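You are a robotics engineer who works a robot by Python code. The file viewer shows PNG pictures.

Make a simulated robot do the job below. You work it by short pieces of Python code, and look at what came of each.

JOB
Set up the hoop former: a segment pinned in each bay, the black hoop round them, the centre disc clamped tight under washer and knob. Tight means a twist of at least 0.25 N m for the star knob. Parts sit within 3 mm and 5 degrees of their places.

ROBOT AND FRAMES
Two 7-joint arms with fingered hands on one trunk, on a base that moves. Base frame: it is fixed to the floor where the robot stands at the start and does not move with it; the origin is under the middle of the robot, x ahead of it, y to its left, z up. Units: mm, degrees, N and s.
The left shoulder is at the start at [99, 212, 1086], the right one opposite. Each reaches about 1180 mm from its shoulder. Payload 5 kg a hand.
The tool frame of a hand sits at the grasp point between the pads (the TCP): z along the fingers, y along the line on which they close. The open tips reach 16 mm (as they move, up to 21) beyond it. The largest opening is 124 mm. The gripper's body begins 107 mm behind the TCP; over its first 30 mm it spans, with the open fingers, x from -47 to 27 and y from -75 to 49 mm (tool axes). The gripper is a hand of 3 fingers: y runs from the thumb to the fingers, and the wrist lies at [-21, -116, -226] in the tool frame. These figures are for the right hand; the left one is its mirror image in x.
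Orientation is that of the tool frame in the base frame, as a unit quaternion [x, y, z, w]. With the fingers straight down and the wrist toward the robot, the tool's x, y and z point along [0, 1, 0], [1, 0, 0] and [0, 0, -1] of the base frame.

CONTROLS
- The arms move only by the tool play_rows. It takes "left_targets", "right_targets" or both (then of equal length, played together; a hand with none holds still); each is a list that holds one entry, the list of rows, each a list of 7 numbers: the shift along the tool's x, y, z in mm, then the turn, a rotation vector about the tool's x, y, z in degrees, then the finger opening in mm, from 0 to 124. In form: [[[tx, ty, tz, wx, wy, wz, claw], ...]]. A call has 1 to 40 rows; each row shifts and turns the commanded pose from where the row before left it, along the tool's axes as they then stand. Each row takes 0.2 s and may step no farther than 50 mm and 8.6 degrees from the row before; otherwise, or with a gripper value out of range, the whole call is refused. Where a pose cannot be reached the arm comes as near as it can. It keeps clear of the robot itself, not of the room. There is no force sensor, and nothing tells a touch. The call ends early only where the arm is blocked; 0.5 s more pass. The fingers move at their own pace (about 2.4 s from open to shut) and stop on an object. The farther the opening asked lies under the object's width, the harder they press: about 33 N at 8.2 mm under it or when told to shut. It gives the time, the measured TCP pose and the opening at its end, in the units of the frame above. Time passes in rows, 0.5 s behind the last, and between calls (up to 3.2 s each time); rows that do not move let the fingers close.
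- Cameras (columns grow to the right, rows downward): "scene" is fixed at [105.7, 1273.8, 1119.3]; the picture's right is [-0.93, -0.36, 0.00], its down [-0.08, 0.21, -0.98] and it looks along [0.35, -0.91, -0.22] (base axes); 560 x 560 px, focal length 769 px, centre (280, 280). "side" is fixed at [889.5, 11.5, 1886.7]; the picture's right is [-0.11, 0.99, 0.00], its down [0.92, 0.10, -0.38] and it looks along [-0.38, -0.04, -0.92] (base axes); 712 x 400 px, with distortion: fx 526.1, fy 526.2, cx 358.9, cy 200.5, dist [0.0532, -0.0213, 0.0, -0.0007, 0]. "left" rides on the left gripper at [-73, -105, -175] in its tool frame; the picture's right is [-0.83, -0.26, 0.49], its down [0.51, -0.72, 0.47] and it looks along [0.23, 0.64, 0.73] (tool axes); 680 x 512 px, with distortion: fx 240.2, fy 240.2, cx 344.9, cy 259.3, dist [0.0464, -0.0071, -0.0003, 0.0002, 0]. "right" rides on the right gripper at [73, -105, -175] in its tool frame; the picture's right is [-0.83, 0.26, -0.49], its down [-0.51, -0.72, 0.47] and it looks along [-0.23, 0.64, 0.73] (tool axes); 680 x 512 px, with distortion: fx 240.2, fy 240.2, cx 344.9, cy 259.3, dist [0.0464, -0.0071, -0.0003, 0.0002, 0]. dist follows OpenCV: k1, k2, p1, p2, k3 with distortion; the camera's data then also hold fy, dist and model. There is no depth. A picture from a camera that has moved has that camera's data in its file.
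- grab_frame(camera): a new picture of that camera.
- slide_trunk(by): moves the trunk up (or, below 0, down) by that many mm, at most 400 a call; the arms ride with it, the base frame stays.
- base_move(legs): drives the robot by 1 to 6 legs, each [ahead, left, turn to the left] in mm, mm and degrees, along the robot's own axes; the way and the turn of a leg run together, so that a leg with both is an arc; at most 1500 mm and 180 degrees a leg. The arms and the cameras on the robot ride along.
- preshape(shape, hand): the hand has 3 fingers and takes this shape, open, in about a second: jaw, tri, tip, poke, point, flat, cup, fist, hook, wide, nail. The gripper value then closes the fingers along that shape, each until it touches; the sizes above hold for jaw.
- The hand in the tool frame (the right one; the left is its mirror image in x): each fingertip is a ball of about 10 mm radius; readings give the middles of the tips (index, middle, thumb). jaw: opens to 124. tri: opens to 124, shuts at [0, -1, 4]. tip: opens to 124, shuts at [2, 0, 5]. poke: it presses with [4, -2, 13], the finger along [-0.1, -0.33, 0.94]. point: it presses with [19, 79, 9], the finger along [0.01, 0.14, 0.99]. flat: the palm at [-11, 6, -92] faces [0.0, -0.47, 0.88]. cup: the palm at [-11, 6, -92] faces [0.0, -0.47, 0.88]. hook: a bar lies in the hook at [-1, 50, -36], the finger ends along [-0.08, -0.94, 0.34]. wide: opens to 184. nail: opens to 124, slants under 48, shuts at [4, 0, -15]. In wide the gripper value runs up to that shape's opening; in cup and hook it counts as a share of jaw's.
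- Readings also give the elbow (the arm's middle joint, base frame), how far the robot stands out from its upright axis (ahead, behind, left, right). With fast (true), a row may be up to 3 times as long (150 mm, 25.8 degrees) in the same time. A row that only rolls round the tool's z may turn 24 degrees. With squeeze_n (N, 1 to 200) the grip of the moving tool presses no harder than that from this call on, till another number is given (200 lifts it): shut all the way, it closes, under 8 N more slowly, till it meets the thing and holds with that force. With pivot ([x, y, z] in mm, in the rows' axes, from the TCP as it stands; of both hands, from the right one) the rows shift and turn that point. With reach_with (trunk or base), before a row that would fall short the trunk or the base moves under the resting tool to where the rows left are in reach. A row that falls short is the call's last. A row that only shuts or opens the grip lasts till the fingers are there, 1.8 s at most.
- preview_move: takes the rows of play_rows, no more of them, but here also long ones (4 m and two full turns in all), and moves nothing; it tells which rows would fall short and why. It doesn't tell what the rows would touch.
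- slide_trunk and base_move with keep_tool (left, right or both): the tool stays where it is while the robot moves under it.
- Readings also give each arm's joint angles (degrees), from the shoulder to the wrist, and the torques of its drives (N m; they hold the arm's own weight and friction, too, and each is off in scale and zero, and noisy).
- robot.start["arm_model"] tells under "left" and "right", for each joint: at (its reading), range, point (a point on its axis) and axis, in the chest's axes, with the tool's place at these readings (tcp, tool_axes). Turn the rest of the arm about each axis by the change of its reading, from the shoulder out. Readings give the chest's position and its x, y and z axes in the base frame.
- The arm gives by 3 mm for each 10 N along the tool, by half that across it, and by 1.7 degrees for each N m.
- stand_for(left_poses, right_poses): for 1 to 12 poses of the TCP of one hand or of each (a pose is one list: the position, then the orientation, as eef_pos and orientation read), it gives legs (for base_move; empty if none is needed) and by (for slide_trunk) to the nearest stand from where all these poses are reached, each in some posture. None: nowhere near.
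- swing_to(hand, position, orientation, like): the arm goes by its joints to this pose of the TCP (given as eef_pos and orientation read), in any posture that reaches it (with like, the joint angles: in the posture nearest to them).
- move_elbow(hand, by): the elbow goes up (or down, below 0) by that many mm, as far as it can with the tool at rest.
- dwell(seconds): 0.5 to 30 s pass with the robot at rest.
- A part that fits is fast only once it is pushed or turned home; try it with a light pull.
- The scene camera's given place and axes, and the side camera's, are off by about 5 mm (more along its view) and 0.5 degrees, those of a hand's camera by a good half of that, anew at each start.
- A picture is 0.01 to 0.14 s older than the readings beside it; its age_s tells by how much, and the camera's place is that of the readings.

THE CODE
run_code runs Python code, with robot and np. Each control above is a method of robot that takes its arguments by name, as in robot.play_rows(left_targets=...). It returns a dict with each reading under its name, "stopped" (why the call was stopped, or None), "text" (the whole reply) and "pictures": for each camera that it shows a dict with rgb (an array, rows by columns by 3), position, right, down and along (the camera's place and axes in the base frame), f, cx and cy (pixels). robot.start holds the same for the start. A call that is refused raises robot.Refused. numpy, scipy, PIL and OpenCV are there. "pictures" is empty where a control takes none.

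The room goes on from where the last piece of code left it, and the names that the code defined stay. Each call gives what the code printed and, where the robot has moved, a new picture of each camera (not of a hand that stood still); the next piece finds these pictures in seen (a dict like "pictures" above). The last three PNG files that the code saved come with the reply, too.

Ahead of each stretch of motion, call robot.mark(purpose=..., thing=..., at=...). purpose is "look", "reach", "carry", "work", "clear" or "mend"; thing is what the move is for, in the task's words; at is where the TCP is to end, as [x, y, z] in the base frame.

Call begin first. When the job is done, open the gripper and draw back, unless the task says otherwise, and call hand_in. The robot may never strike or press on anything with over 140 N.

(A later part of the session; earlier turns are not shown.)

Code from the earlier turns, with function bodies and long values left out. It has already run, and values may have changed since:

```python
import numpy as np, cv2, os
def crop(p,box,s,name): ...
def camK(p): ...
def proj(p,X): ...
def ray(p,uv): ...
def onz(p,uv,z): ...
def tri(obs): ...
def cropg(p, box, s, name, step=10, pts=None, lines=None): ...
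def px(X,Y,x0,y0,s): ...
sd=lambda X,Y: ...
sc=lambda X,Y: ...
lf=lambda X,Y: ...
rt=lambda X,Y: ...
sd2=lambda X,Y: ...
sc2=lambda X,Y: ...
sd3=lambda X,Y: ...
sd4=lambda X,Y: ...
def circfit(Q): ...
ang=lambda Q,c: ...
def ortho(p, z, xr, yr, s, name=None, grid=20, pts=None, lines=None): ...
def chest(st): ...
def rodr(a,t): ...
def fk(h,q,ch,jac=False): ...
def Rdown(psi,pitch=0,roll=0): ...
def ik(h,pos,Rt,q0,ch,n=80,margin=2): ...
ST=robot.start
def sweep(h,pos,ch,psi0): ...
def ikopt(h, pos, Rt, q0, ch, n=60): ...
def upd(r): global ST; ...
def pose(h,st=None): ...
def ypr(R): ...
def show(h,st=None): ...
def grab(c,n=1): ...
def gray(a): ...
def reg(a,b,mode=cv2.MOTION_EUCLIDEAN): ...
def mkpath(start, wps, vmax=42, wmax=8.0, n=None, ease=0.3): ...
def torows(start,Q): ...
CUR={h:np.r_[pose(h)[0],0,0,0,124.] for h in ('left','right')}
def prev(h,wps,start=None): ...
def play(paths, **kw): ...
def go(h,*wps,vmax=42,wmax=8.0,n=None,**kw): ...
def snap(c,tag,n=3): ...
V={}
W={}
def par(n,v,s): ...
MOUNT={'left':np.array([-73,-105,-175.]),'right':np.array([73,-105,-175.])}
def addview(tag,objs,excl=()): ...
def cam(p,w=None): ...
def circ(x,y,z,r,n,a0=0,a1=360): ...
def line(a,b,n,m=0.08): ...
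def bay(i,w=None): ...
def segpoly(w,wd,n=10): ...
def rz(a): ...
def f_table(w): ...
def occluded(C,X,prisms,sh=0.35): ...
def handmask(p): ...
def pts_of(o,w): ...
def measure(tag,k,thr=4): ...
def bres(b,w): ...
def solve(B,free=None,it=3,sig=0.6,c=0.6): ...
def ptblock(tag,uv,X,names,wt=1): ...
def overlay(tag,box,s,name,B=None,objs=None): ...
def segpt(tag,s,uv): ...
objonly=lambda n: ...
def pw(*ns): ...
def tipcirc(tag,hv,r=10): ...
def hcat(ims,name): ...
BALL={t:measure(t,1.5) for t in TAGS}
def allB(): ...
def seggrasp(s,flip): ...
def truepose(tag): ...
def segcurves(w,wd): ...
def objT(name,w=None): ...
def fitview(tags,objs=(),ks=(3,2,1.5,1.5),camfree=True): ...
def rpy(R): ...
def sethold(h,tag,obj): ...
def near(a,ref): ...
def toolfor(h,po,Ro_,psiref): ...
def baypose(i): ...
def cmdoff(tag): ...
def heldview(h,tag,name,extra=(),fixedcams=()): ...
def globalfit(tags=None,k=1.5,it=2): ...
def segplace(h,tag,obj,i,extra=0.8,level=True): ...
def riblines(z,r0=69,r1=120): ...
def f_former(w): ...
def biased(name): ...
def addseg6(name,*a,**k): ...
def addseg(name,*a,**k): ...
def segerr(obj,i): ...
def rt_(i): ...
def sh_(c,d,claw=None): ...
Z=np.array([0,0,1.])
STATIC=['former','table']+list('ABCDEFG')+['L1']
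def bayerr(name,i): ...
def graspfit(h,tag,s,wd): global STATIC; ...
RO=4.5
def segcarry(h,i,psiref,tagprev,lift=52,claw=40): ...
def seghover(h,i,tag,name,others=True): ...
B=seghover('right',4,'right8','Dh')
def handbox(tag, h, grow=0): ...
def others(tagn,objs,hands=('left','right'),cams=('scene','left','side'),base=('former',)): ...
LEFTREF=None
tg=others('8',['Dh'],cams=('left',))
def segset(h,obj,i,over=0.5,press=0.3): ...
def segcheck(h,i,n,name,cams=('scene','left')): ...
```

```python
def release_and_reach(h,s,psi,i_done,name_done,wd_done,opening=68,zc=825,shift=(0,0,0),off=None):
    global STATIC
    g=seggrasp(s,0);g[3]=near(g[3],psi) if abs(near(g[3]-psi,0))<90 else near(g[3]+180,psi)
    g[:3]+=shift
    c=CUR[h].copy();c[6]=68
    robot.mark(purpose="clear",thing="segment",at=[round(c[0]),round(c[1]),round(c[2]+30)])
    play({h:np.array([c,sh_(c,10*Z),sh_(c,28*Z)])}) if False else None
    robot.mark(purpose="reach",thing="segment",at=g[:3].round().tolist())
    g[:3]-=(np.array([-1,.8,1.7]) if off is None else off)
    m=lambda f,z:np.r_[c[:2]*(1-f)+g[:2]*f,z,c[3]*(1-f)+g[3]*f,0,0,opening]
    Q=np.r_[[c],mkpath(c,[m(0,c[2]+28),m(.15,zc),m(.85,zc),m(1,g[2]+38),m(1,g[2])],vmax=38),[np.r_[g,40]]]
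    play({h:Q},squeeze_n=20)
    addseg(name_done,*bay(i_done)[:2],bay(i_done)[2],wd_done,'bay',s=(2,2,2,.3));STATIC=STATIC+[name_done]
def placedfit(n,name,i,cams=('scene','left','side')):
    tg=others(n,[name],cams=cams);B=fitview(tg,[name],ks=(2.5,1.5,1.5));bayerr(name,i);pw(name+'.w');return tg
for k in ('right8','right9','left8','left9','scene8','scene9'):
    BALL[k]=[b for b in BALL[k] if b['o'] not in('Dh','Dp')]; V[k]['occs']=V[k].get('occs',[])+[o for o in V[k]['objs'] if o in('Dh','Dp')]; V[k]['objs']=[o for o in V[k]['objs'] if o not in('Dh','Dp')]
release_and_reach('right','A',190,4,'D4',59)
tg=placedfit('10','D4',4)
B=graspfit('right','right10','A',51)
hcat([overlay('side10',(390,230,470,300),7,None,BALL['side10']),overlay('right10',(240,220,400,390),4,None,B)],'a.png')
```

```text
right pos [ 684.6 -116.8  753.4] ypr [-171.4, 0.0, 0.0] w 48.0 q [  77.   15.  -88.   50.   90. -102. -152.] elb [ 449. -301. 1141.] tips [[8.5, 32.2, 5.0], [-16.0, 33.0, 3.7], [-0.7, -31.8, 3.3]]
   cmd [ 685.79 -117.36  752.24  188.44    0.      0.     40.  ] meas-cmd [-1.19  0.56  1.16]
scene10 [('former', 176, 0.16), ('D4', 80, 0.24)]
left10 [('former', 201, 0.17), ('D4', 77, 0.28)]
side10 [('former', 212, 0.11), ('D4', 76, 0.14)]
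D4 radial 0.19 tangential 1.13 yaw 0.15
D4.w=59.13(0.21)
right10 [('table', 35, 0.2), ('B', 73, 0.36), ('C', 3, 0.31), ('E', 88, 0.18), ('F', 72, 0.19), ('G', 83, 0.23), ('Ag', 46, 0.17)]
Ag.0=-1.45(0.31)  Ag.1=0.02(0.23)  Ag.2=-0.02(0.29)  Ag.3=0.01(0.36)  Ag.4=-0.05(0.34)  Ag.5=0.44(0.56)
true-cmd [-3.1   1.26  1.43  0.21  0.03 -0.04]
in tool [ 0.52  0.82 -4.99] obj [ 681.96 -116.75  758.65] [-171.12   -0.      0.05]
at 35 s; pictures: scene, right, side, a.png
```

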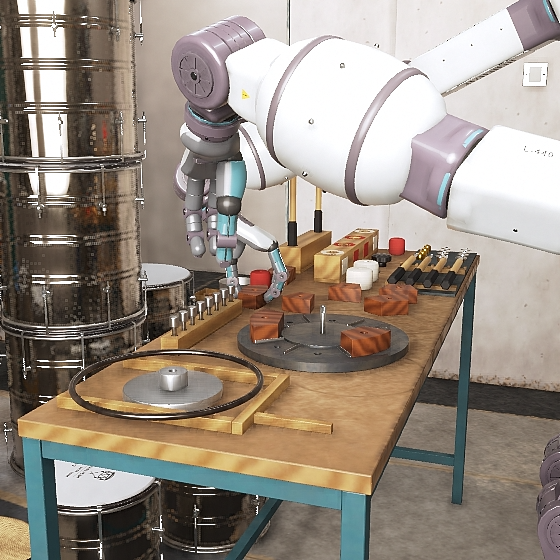

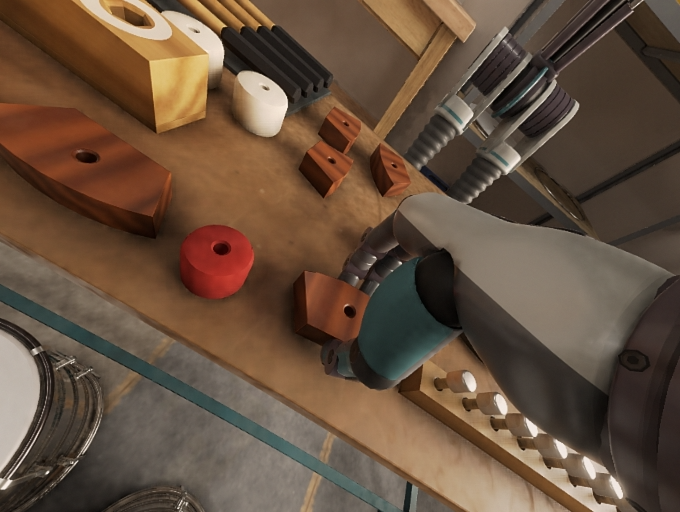

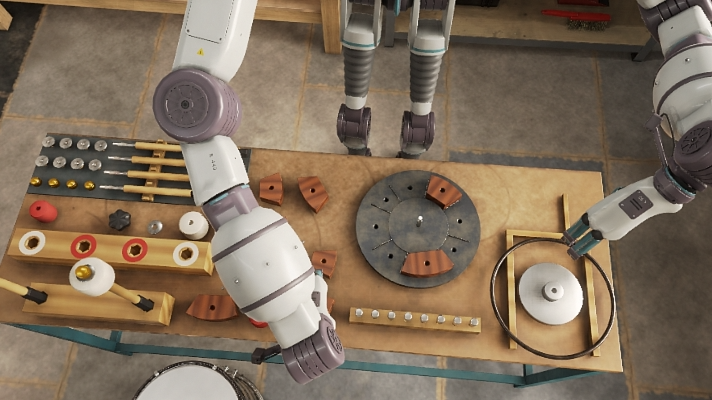

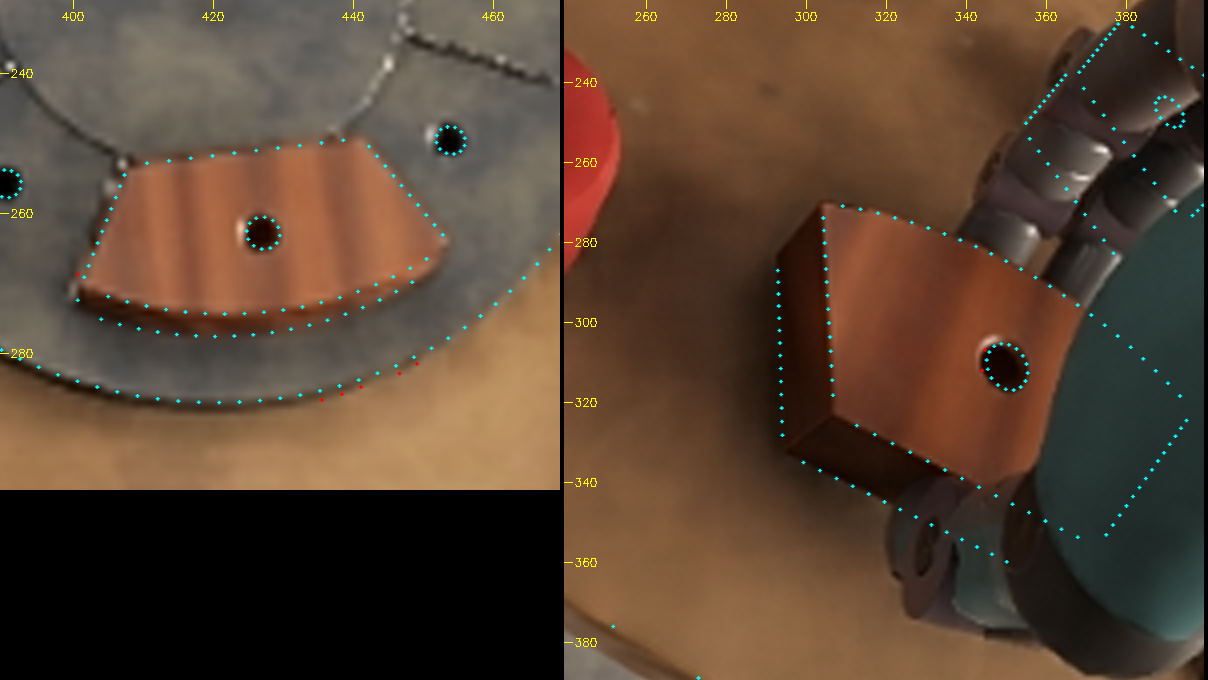

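```python
def hoverfit(h,i,n,name,cams=('scene','left','side')):
    heldview(h,h+n,name);tg=others(n,[name],cams=[c for c in cams if c!=h])
    print('hand cam only:',end=' ');segerr(name,i)
    fitview(tg,ks=(2,));fitview([h+n]+tg,[name],ks=(2,1.5));sethold(h,h+n,name);return segerr(name,i)
import io,contextlib
def quiet(f,*a,**k):
    s=io.StringIO()
    with contextlib.redirect_stdout(s): r=f(*a,**k)
    for l in s.getvalue().splitlines():
        if 'bottom error' in l or 'true-cmd' in l or 'radial' in l or 'STOP' in l or 'in tool' in l: print(l)
    return r
def box(tag,X,half):
    u,v=proj(cam(tag),X)[0].astype(int);return (int(u-half),int(v-half),int(u+half),int(v+half))
def showheld(h,n,name,X):
    hcat([overlay('scene'+n,box('scene'+n,X,45),6,None,BALL['scene'+n]),overlay(h+n,(230,200,410,400) if h=='right' else (280,200,460,400),3,None,BALL[h+n])],'a.png')
segcarry('right',2,103,'right10')
e=quiet(hoverfit,'right',2,'11','Ah');showheld('right','11','Ah',objT('Ah')[0])
```

```text
right pos [446.5 199.1 780.5] ypr [102.52, -0.13, 0.1] w 47.4 q [ 60.  19. -82.  99.  67. -56. -31.] elb [ 368. -336. 1041.] tips [[8.8, 32.9, 5.2], [-16.0, 33.0, 3.7], [-0.7, -31.8, 3.3]]
   cmd [447.73 197.99 779.38 102.66   0.     0.    40.  ] meas-cmd [-1.23  1.11  1.12]
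true-cmd [-0.79  1.94  2.22 -0.11 -0.15  0.1 ]
in tool [ 0.26  0.98 -4.94] obj [446.48 200.82 786.54] [102.99  -0.04   0.45]
hand cam only: Ah bottom error radial,tangential,z [ 6.5   0.04 11.88] yaw 0.1 tilt [-0.04  0.45]
in tool [ 0.2   1.02 -4.93] obj [446.56 200.89 786.54] [102.91  -0.34   0.29]
Ah bottom error radial,tangential,z [ 6.63 -0.19 11.88] yaw 0.02 tilt [-0.34  0.29]
at 38 s; pictures: scene, right, side, a.png
```

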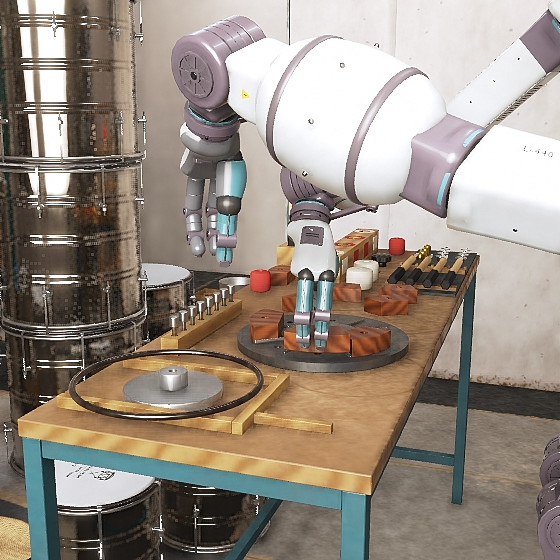

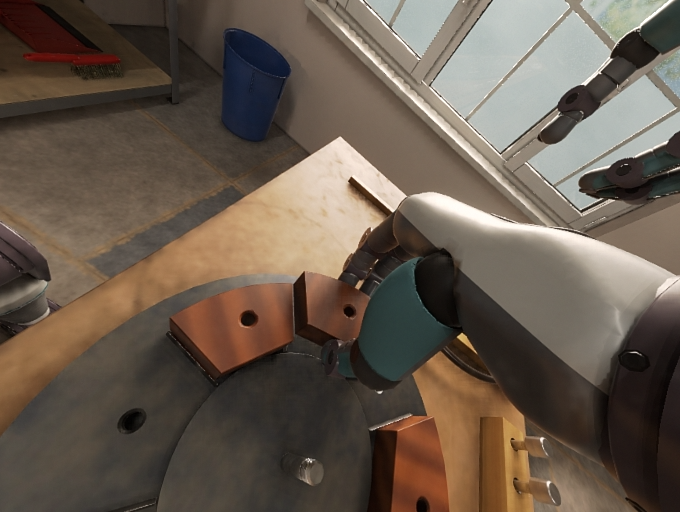

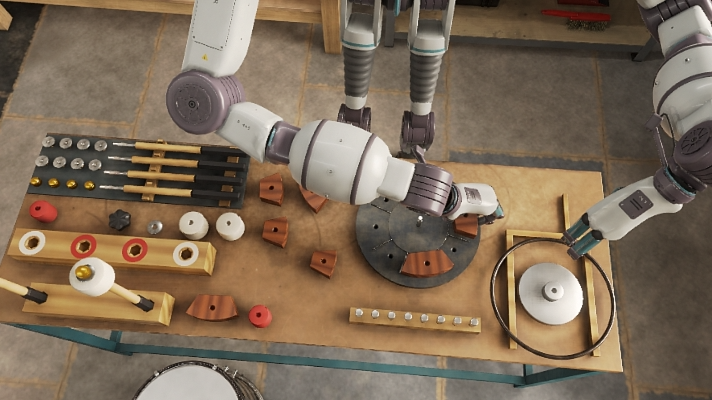

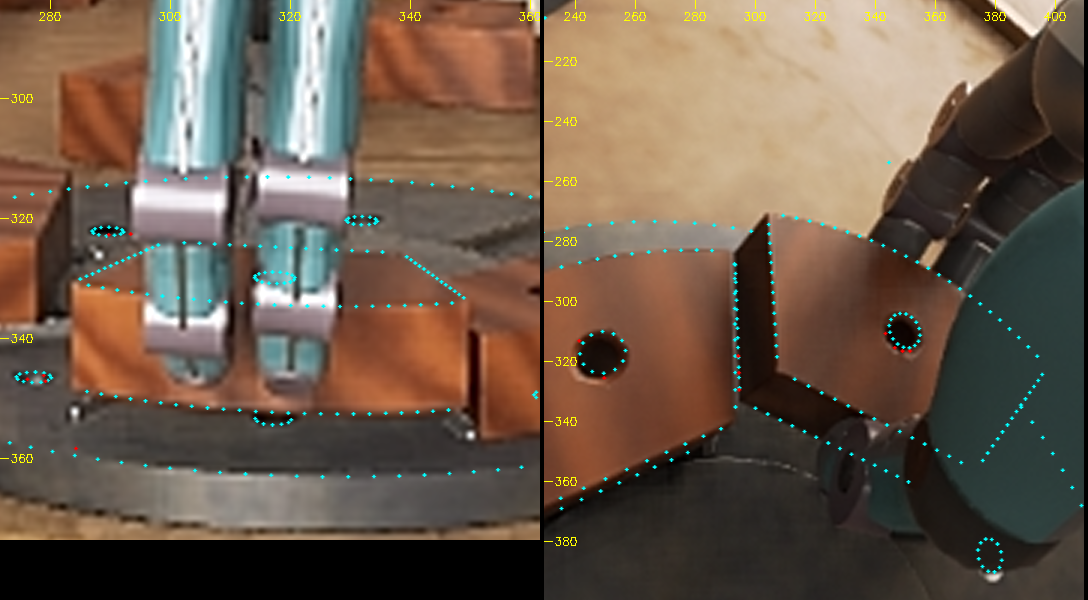

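```python
def dropheld(names):
    for k in list(BALL):
        if any(o in names for o in V[k]['objs']):
            BALL[k]=[b for b in BALL[k] if b['o'] not in names]; V[k]['occs']=V[k].get('occs',[])+[o for o in V[k]['objs'] if o in names]; V[k]['objs']=[o for o in V[k]['objs'] if o not in names]
segset('right','Ah',2)
e=quiet(hoverfit,'right',2,'12','Ap');showheld('right','12','Ap',objT('Ap')[0]);dropheld(['Ah','Ap'])
```

```text
Ah bottom error radial,tangential,z [ 6.63 -0.19 11.88] yaw 0.02 tilt [-0.34  0.29]
right pos [448.  191.8 768.4] ypr [102.52, -0.33, -0.15] w 47.4 q [ 60.  20. -82.  98.  67. -55. -32.] elb [ 364. -339. 1035.] tips [[8.8, 32.9, 5.2], [-16.0, 33.0, 3.7], [-0.7, -31.8, 3.3]]
   cmd [449.14 191.   767.2  102.65   0.     0.    40.  ] meas-cmd [-1.14  0.8   1.2 ]
true-cmd [-1.62  2.84  2.58 -0.12 -0.24  0.07]
in tool [ 0.14  1.2  -4.98] obj [447.13 194.95 774.77] [102.91  -0.36   0.2 ]
hand cam only: Ap bottom error radial,tangential,z [0.76 0.56 0.11] yaw 0.01 tilt [-0.36  0.2 ]
in tool [ 0.19  1.06 -5.15] obj [447.1  194.82 774.94] [102.96  -0.19   0.13]
Ap bottom error radial,tangential,z [0.66 0.7  0.27] yaw 0.06 tilt [-0.19  0.13]
at 39 s; pictures: scene, right, side, a.png
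```

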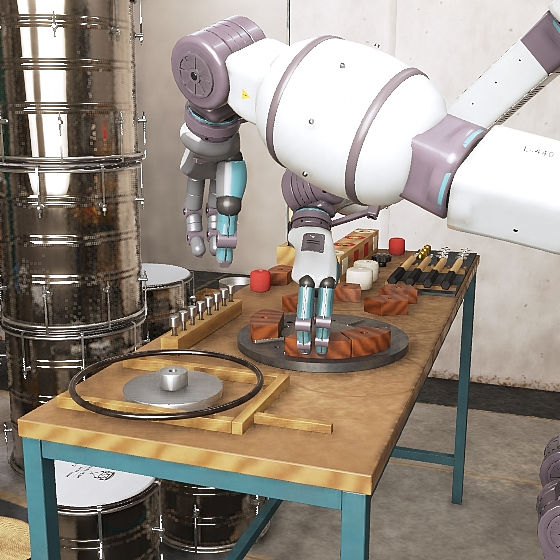

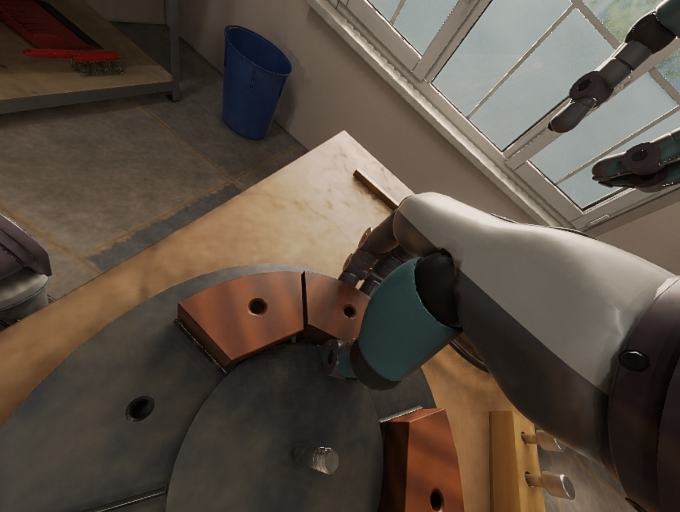

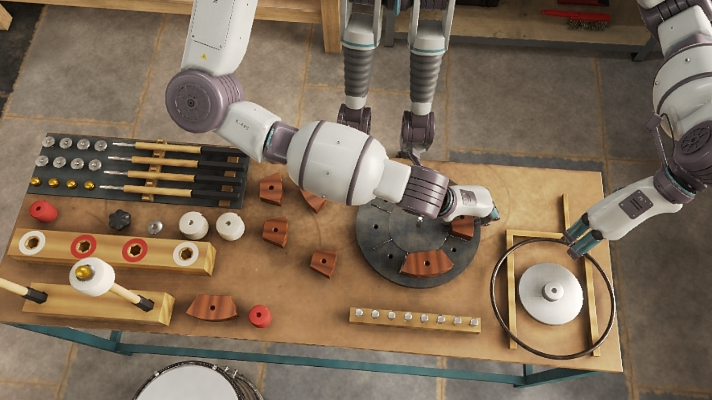

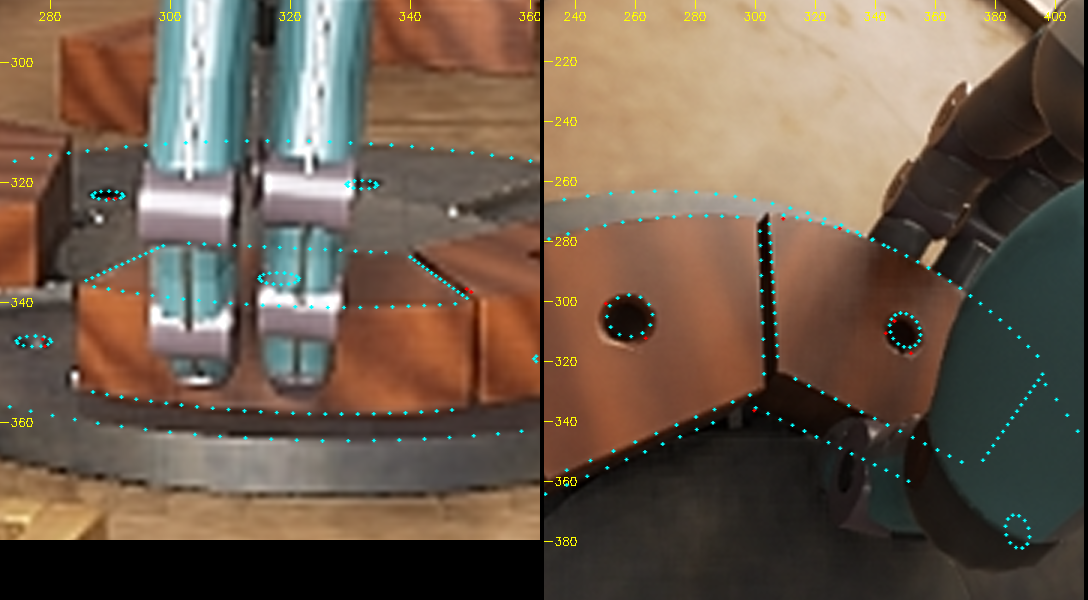

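```python
for uv_s,uv_r in (((228.5,223),px(940,1128,0,40,2.6)),):
    print(tri([(cam('side10'),uv_s),(cam('right1'),uv_r)]))
X=onz(cam('right1'),[px(830,1110,0,40,2.6),px(873,1120,0,40,2.6)],750);print(X)
ortho(cam('side10'),772,(480,580),(-420,-180),4,'b.png',10);
```

```text
(array([ 517.97, -325.82,  773.94]), [[-0.2, -0.2], [-0.3, -0.6]])
[[ 509.31 -293.22  750.  ]
 [ 512.48 -311.92  750.  ]]
at 39 s; pictures: b.png
```

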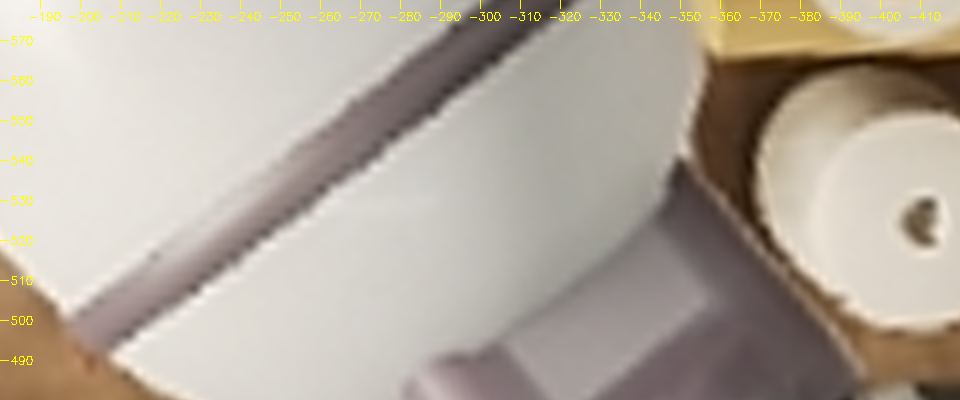

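```python
release_and_reach('right','G',92,2,'A2',51,opening=66,zc=828)
tg=quiet(placedfit,'13','A2',2)
B=quiet(graspfit,'right','right13','G',35);pw('Gg.')
print([(b['o'],len(b['idx']),round(float(np.median(np.abs(bres(b,W)))),2)) for b in B])
assert 42<ST['right_width']<52 and abs(W['Gg.5'])<4
overlay('right13',(200,150,420,420),3,'b.png',B)
segcarry('right',3,60,'right13',lift=58)
e=quiet(hoverfit,'right',3,'14','Gh');showheld('right','14','Gh',objT('Gh')[0])
```

```text
right pos [ 517.1 -224.3  752.7] ypr [91.72, -0.0, 0.23] w 46.4 q [ 54.  58. -72. 100.  96. -50. -67.] elb [ 222. -596. 1142.] tips [[8.8, 32.9, 5.2], [-16.0, 33.0, 3.7], [-0.7, -31.8, 3.3]]
   cmd [ 518.47 -225.08  752.24   91.75    0.      0.     40.  ] meas-cmd [-1.37  0.78  0.46]
A2 radial 0.20 tangential 0.58 yaw -0.21
true-cmd [-1.83  1.79  2.08 -0.06  0.04  0.22]
in tool [-0.83  1.17 -4.39] obj [ 517.46 -222.09  758.7 ] [91.89  0.17  0.11]
Gg.0=0.03(0.20)  Gg.1=0.79(0.31)  Gg.2=0.03(0.30)  Gg.3=-0.12(0.36)  Gg.4=0.16(0.33)  Gg.5=0.15(0.57)
[('former', 127, 0.16), ('table', 94, 0.15), ('B', 25, 0.28), ('E', 78, 0.28), ('F', 77, 0.28), ('L1', 71, 0.24), ('D4', 77, 0.24), ('A2', 74, 0.25), ('Gg', 42, 0.21)]
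right pos [518.4 187.9 780.4] ypr [59.84, 0.03, 0.11] w 45.9 q [ 53.  20. -75. 102.  34. -58.  16.] elb [ 332. -340. 1000.] tips [[8.8, 32.9, 5.2], [-15.8, 33.0, 5.0], [-0.7, -31.8, 3.3]]
   cmd [519.3  186.96 779.97  59.69   0.     0.    40.  ] meas-cmd [-0.9   0.94  0.43]
true-cmd [-0.51  1.63  0.98  0.18 -0.04  0.17]
in tool [-0.57  0.92 -4.37] obj [519.75 189.09 785.33] [60.33  0.13  0.12]
hand cam only: Gh bottom error radial,tangential,z [ 5.35  1.59 10.66] yaw 0.43 tilt [0.13 0.12]
in tool [-0.62  0.96 -4.34] obj [519.82 189.11 785.29] [60.26 -0.12  0.12]
Gh bottom error radial,tangential,z [ 5.4   1.41 10.63] yaw 0.37 tilt [-0.12  0.12]
at 49 s; pictures: scene, right, side, b.png, a.png
```

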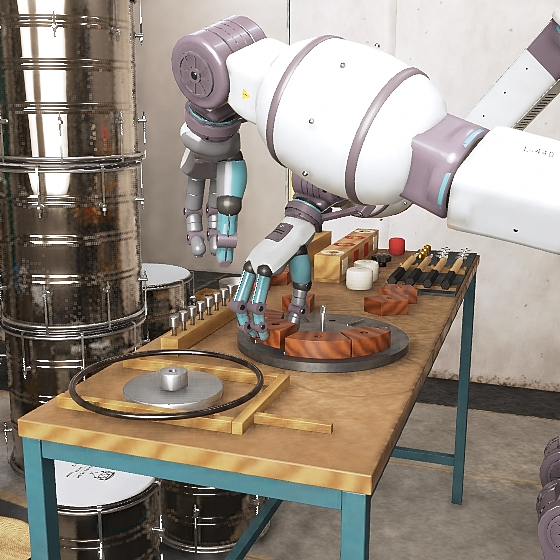

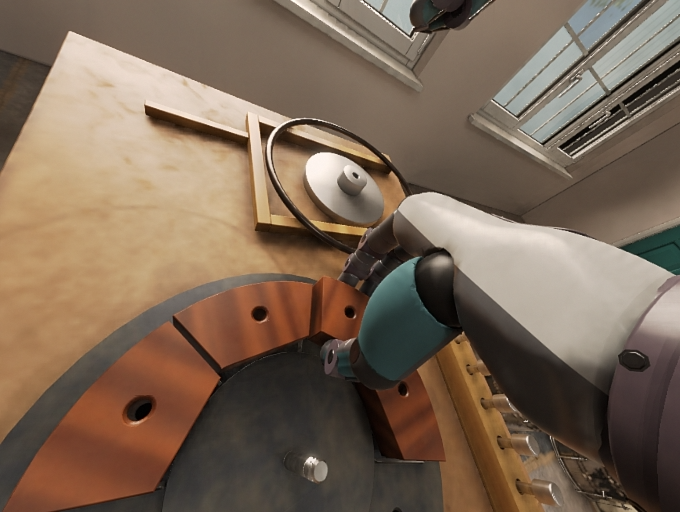

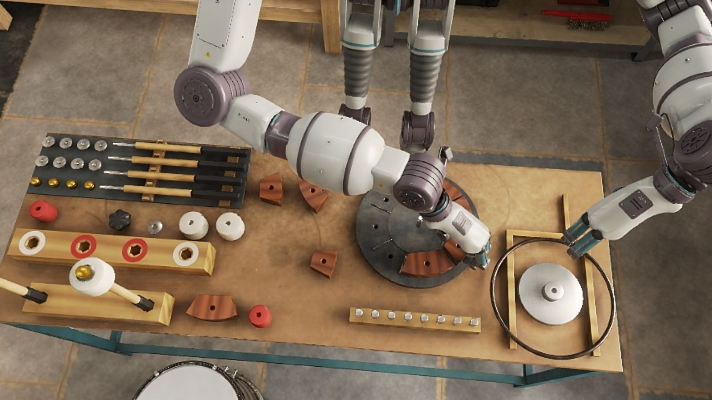

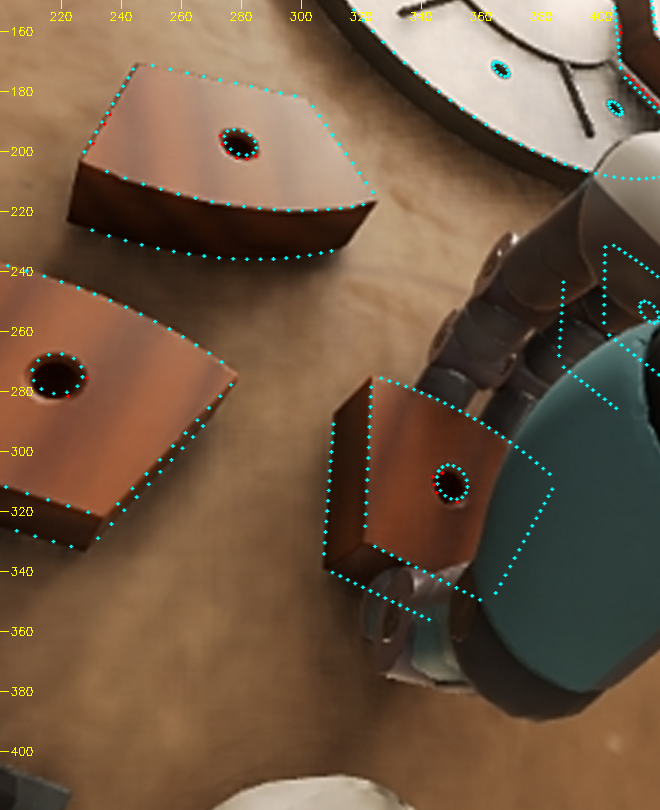

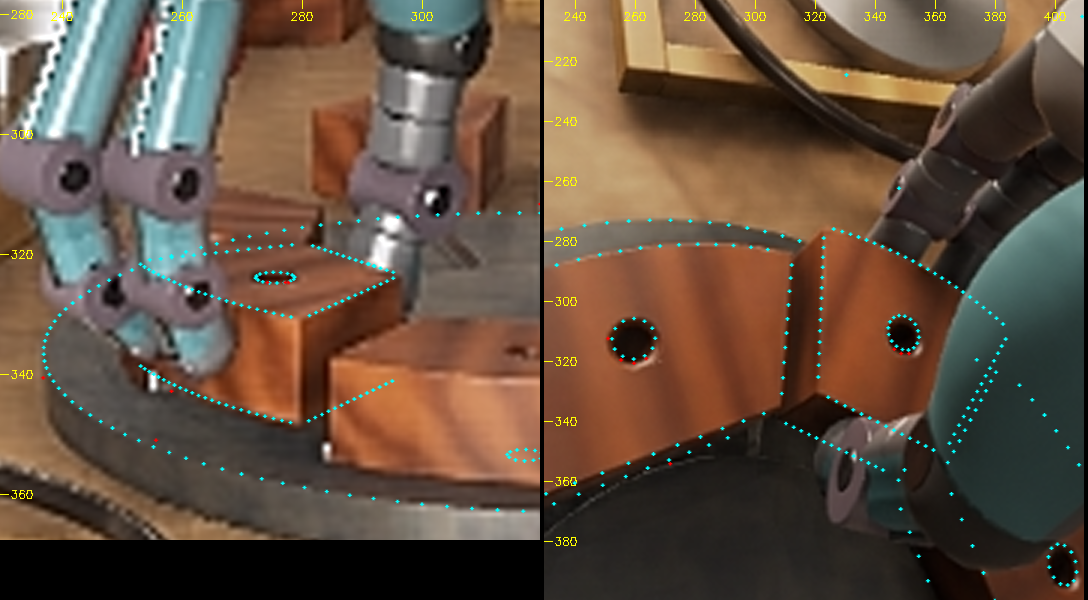

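```python
segset('right','Gh',3,over=.8)
e=quiet(hoverfit,'right',3,'15','Gp');showheld('right','15','Gp',objT('Gp')[0]);dropheld(['Gh','Gp'])
```

```text
Gh bottom error radial,tangential,z [ 5.4   1.41 10.63] yaw 0.37 tilt [-0.12  0.12]
right pos [516.5 181.5 769. ] ypr [59.26, -0.11, 0.03] w 45.9 q [ 52.  20. -75. 102.  33. -57.  16.] elb [ 324. -348.  998.] tips [[8.8, 32.9, 5.2], [-15.8, 33.0, 5.0], [-0.7, -31.8, 3.3]]
   cmd [517.41 180.89 769.05  59.32   0.     0.    40.  ] meas-cmd [-0.91  0.61 -0.05]
true-cmd [-0.88  2.08  1.62  0.04 -0.15  0.17]
in tool [-0.64  0.93 -4.45] obj [517.57 183.42 775.12] [59.92 -0.19  0.04]
hand cam only: Gp bottom error radial,tangential,z [-0.61  0.48  0.46] yaw 0.02 tilt [-0.19  0.04]
in tool [-0.62  1.07 -4.41] obj [517.63 183.58 775.06] [60.   -0.26 -0.03]
Gp bottom error radial,tangential,z [-0.4   0.46  0.4 ] yaw 0.1 tilt [-0.26 -0.03]
at 50 s; pictures: scene, right, side, a.png
```

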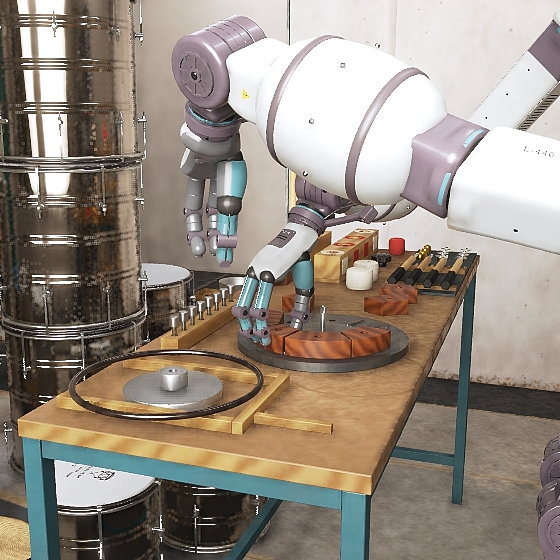

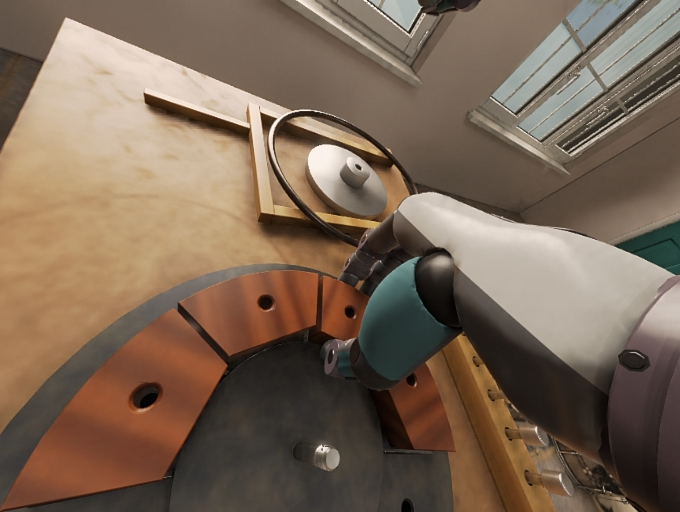

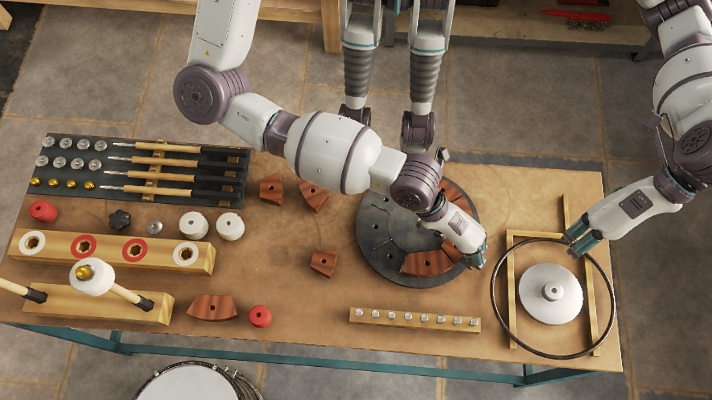

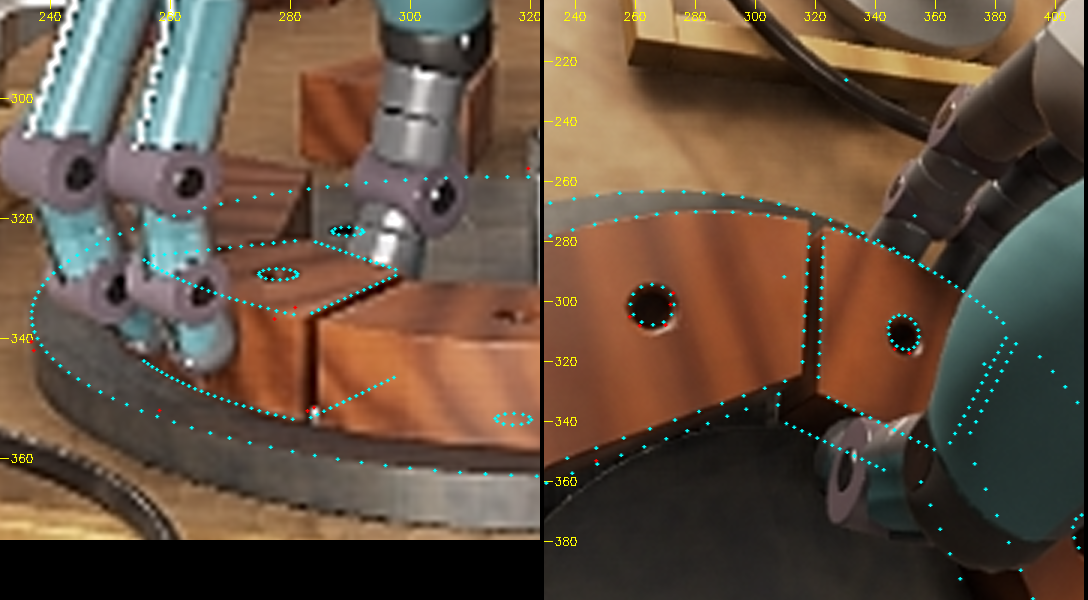

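```python
OFFR=np.array([-1.3,1.5,1.7])
release_and_reach('right','E',125,3,'G3',35,opening=68,zc=828,off=OFFR)
tg=quiet(placedfit,'16','G3',3)
B=quiet(graspfit,'right','right16','E',47);pw('Eg.')
print([(b['o'],len(b['idx']),round(float(np.median(np.abs(bres(b,W)))),2)) for b in B])
assert 42<ST['right_width']<52 and abs(W['Eg.5'])<4
overlay('right16',(200,150,420,420),3,'b.png',B)
_sc=segcarry
def segcarry(h,i,psiref,tagprev,lift=52,claw=40):
    u,v=rt_(i);pt,Rt=baypose(i);t=toolfor(h,pt+RO*u,Rt,psiref);t[4:6]=0
    robot.mark(purpose="carry",thing="segment",at=(t[:3]-RO*u).round().tolist())
    c=CUR[h];t[:3]-=np.array([-.9,1.4,1.5]);zc=t[2]+lift
    m=lambda f,z:np.r_[c[:2]*(1-f)+t[:2]*f,z,c[3]*(1-f)+t[3]*f,0,0,claw]
    go(h,m(0,c[2]+32),m(.15,zc),m(.88,zc),m(1,t[2]+32),m(1,t[2]+11),vmax=36)
segcarry('right',0,15,'right16',lift=50)
e=quiet(hoverfit,'right',0,'17','Eh');showheld('right','17','Eh',objT('Eh')[0])
```

```text
right pos [ 410.2 -151.2  754.2] ypr [125.17, 0.0, 0.0] w 47.1 q [ 59.  53. -82. 108.  94. -62. -82.] elb [ 256. -571. 1132.] tips [[9.4, 33.8, 4.6], [-15.0, 34.6, 3.5], [-0.7, -31.8, 3.3]]
   cmd [ 412.92 -152.67  752.24  125.44    0.      0.     40.  ] meas-cmd [-2.72  1.47  1.96]
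G3 radial -0.37 tangential 0.41 yaw 0.41
true-cmd [-3.17  1.71  2.51 -0.13 -0.02  0.04]
in tool [-0.36 -1.45 -3.94] obj [ 410.89 -151.94  758.68] [-54.7   -0.02  -0.11]
Eg.0=-1.54(0.19)  Eg.1=0.37(0.27)  Eg.2=0.01(0.30)  Eg.3=-0.10(0.34)  Eg.4=-0.05(0.38)  Eg.5=-0.14(0.50)
[('former', 4, 0.12), ('table', 60, 0.28), ('C', 74, 0.18), ('F', 68, 0.21), ('Eg', 44, 0.15)]
right pos [373.6  73.3 780.2] ypr [15.11, 0.16, 0.02] w 46.6 q [ 27.  27. -69. 126.  -8. -86.  58.] elb [ 146. -394.  927.] tips [[9.4, 33.8, 4.6], [-15.1, 34.1, 4.4], [0.0, -34.1, 3.0]]
   cmd [373.82  72.95 780.23  14.91   0.     0.    40.  ] meas-cmd [-0.22  0.35 -0.03]
true-cmd [-0.56  1.69  1.79  0.21  0.1   0.12]
in tool [-0.22 -1.88 -3.84] obj [371.51  73.93 785.86] [-164.31   -0.03   -0.24]
hand cam only: Eh bottom error radial,tangential,z [ 4.62 -0.33 11.2 ] yaw 0.79 tilt [-0.03 -0.24]
in tool [-0.3  -1.58 -3.46] obj [371.85  73.94 785.48] [-164.13   -0.03   -0.61]
Eh bottom error radial,tangential,z [ 4.48 -0.25 10.82] yaw 0.97 tilt [-0.03 -0.61]
at 60 s; pictures: scene, right, side, b.png, a.png
```

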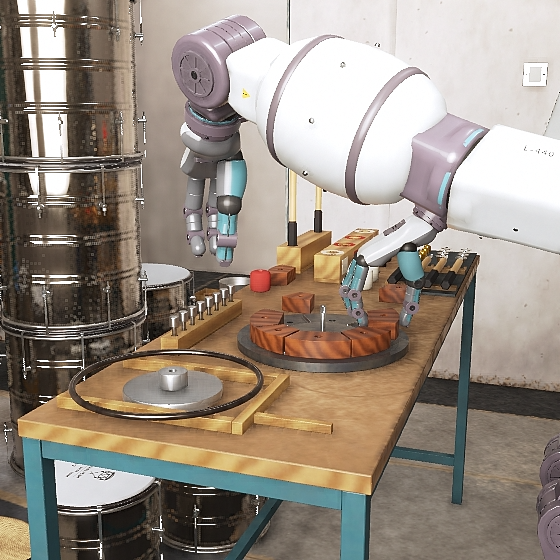

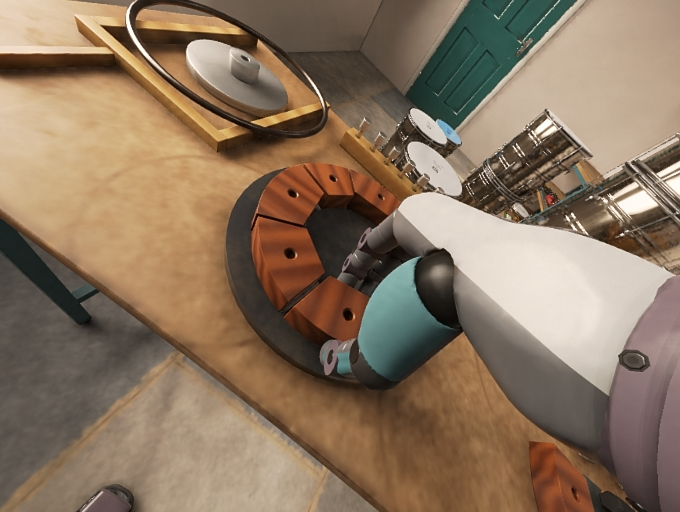

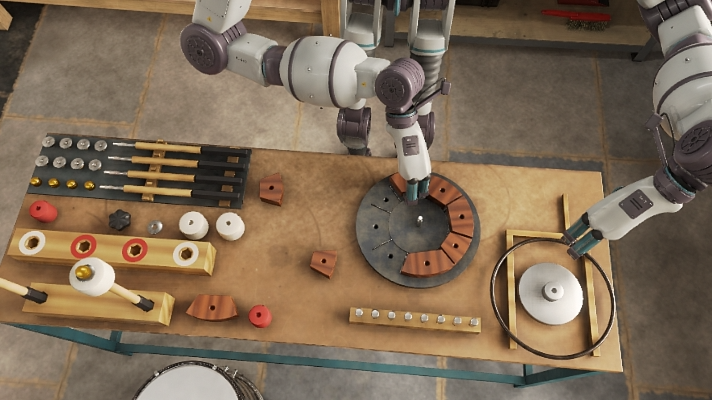

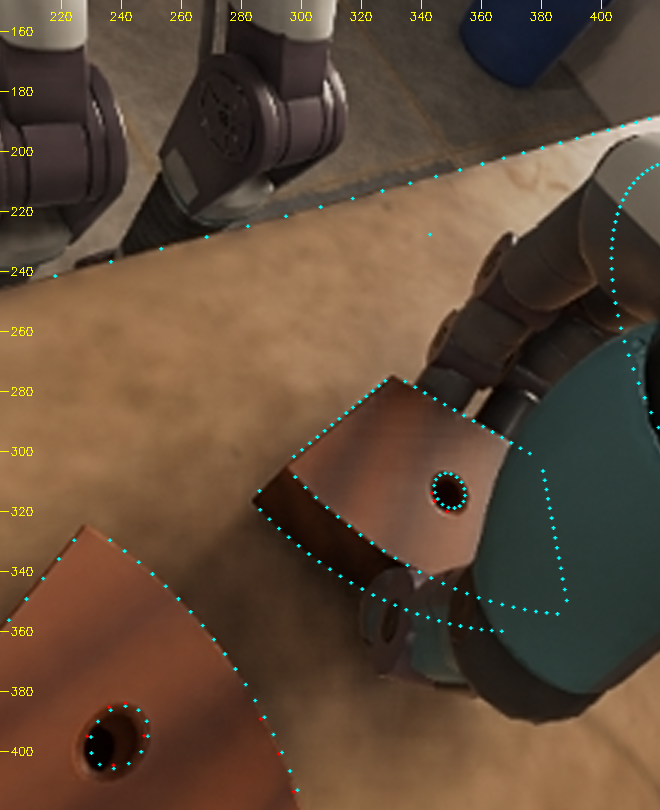

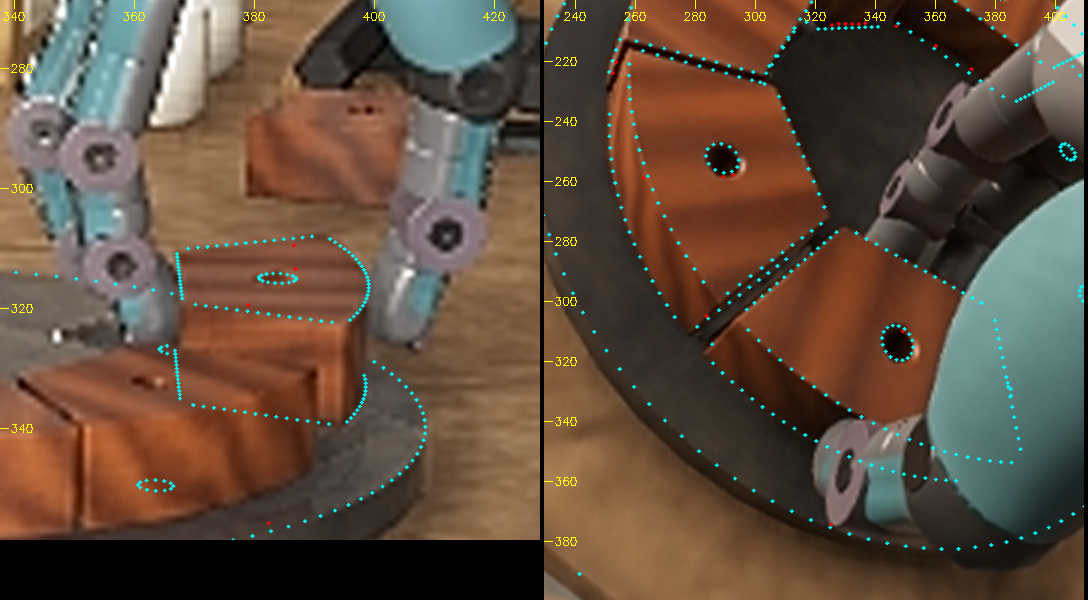

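```python
segset('right','Eh',0,over=.7)
e=quiet(hoverfit,'right',0,'18','Ep');showheld('right','18','Ep',objT('Ep')[0]);dropheld(['Eh','Ep'])
pw('B.');pw('C.');pw('F.')
r=prev('right',[[373,73,828,15,0,0,68],[706,-326,828,3,0,0,68],[706,-326,754,3,0,0,68],[706,-326,820,3,0,0,68],[482,0,820,-83,0,0,68],[482,0,769,-83,0,0,68],[482,0,828,-83,0,0,68],[579,-105,828,-97,0,0,68],[579,-105,754,-97,0,0,68],[579,-105,820,-97,0,0,68],[411,19,820,54,0,0,68],[411,19,769,54,0,0,68]]);print(r['text'])
```

```text
Eh bottom error radial,tangential,z [ 4.48 -0.25 10.82] yaw 0.97 tilt [-0.03 -0.61]
right pos [378.   75.7 771. ] ypr [14.13, 0.16, 0.02] w 46.6 q [ 27.  26. -69. 125.  -9. -85.  58.] elb [ 145. -393.  924.] tips [[9.4, 33.8, 4.6], [-15.1, 34.1, 4.4], [0.0, -34.1, 3.0]]
   cmd [378.89  74.03 769.11  13.94   0.     0.    40.  ] meas-cmd [-0.89  1.67  1.89]
true-cmd [-0.81  1.66  2.64  0.17  0.09  0.1 ]
in tool [-0.13 -1.8  -3.49] obj [376.37  75.13 775.25] [-165.38   -0.09   -0.68]
hand cam only: Ep bottom error radial,tangential,z [-0.17 -0.28  0.59] yaw -0.28 tilt [-0.09 -0.68]
in tool [-0.19 -1.51 -3.13] obj [376.67  75.13 774.88] [-165.21    0.37   -1.14]
Ep bottom error radial,tangential,z [-0.23  0.02  0.23] yaw -0.11 tilt [ 0.37 -1.14]
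B.x=705.02(0.50)  B.y=-326.39(0.52)  B.t=3.22(0.26)  B.w=55.08(0.12)
C.x=578.62(0.29)  C.y=-104.31(0.31)  C.t=82.98(0.19)  C.w=31.06(0.08)
F.x=414.86(0.42)  F.y=-249.74(0.45)  F.t=99.13(0.30)  F.w=38.96(0.10)
every row is in reach
right fingertips at the last pose, as now bent (base frame): [[422.0, 51.0, 765.0], [442.0, 38.0, 765.0], [390.0, -8.0, 767.0]]
at 61 s; pictures: scene, right, side, a.png
```

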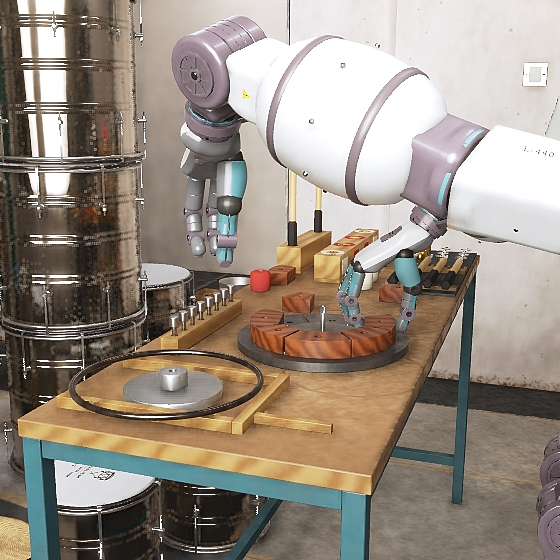

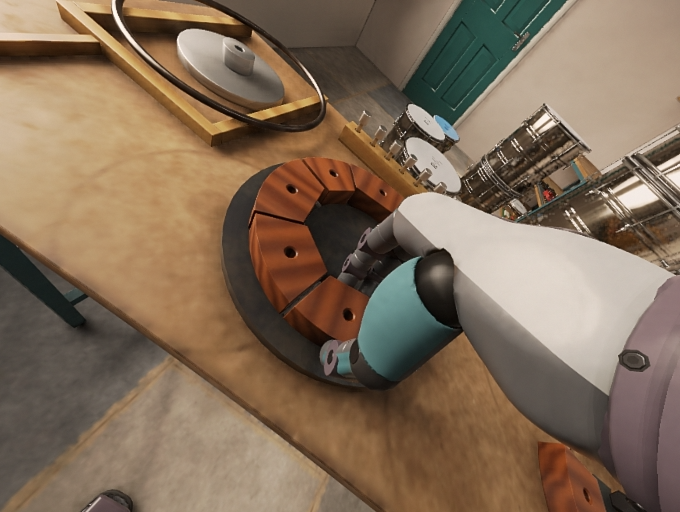

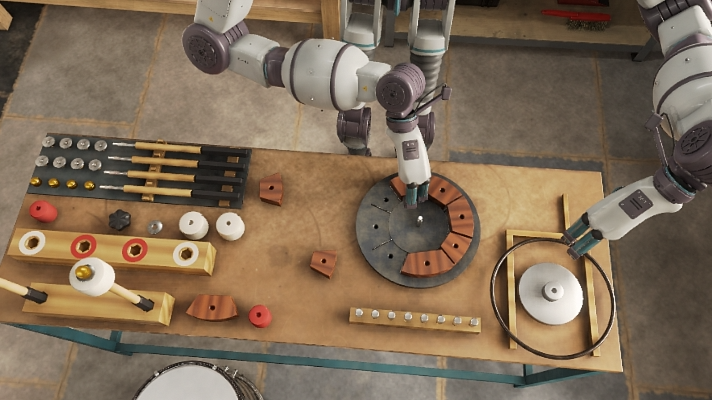

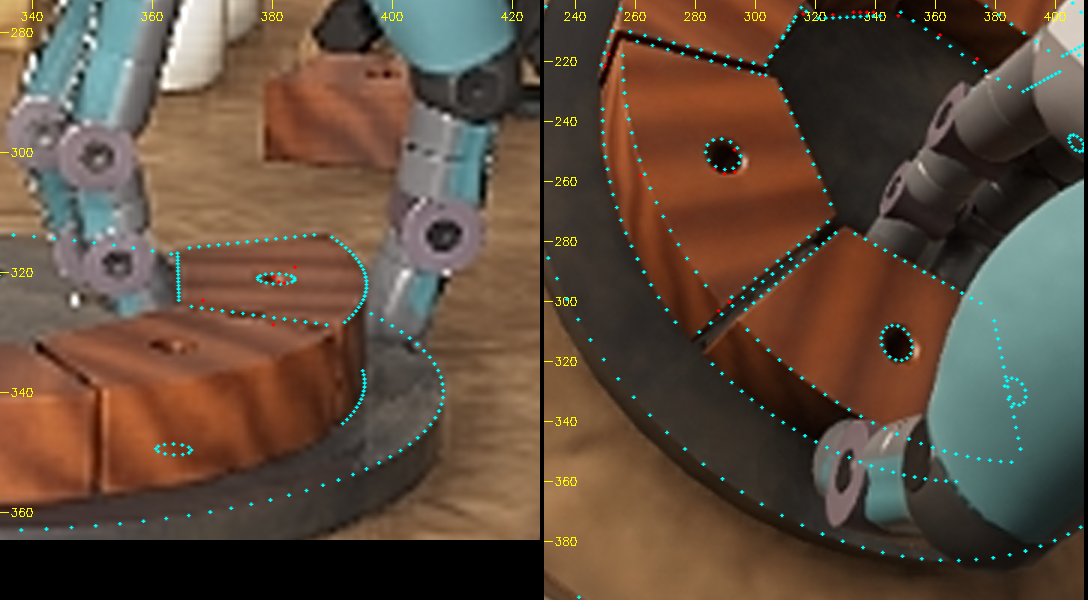

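```python
release_and_reach('right','B',3,0,'E0',47,opening=68,zc=830,off=np.array([-1.,1.,1.7]))
tg=quiet(placedfit,'19','E0',0)
B=quiet(graspfit,'right','right19','B',55);pw('Bg.')
print([(b['o'],len(b['idx']),round(float(np.median(np.abs(bres(b,W)))),2)) for b in B])
overlay('right19',(200,150,420,420),3,'b.png',B);
```

```text
right pos [ 703.2 -326.1  752.5] ypr [3.4, 0.08, 0.08] w 45.6 q [ 40.  48. -46.  92.  32. -50.  36.] elb [ 202. -552. 1063.] tips [[7.9, 32.9, 5.2], [-15.9, 33.0, 4.8], [0.8, -32.9, 2.8]]
   cmd [ 704.62 -327.47  752.24    3.22    0.      0.     40.  ] meas-cmd [-1.42  1.37  0.26]
E0 radial -0.66 tangential -0.08 yaw -0.07
true-cmd [-0.56  1.77  1.64  0.17  0.04  0.13]
in tool [-0.28  1.47 -4.82] obj [ 705.55 -325.9   758.69] [ 5.43 -0.04  0.04]
Bg.0=0.53(0.40)  Bg.1=0.49(0.60)  Bg.2=0.02(0.29)  Bg.3=-0.04(0.36)  Bg.4=0.04(0.34)  Bg.5=2.20(0.58)
[('table', 15, 0.18), ('Bg', 55, 0.31)]
at 68 s; pictures: scene, right, side, b.png
```

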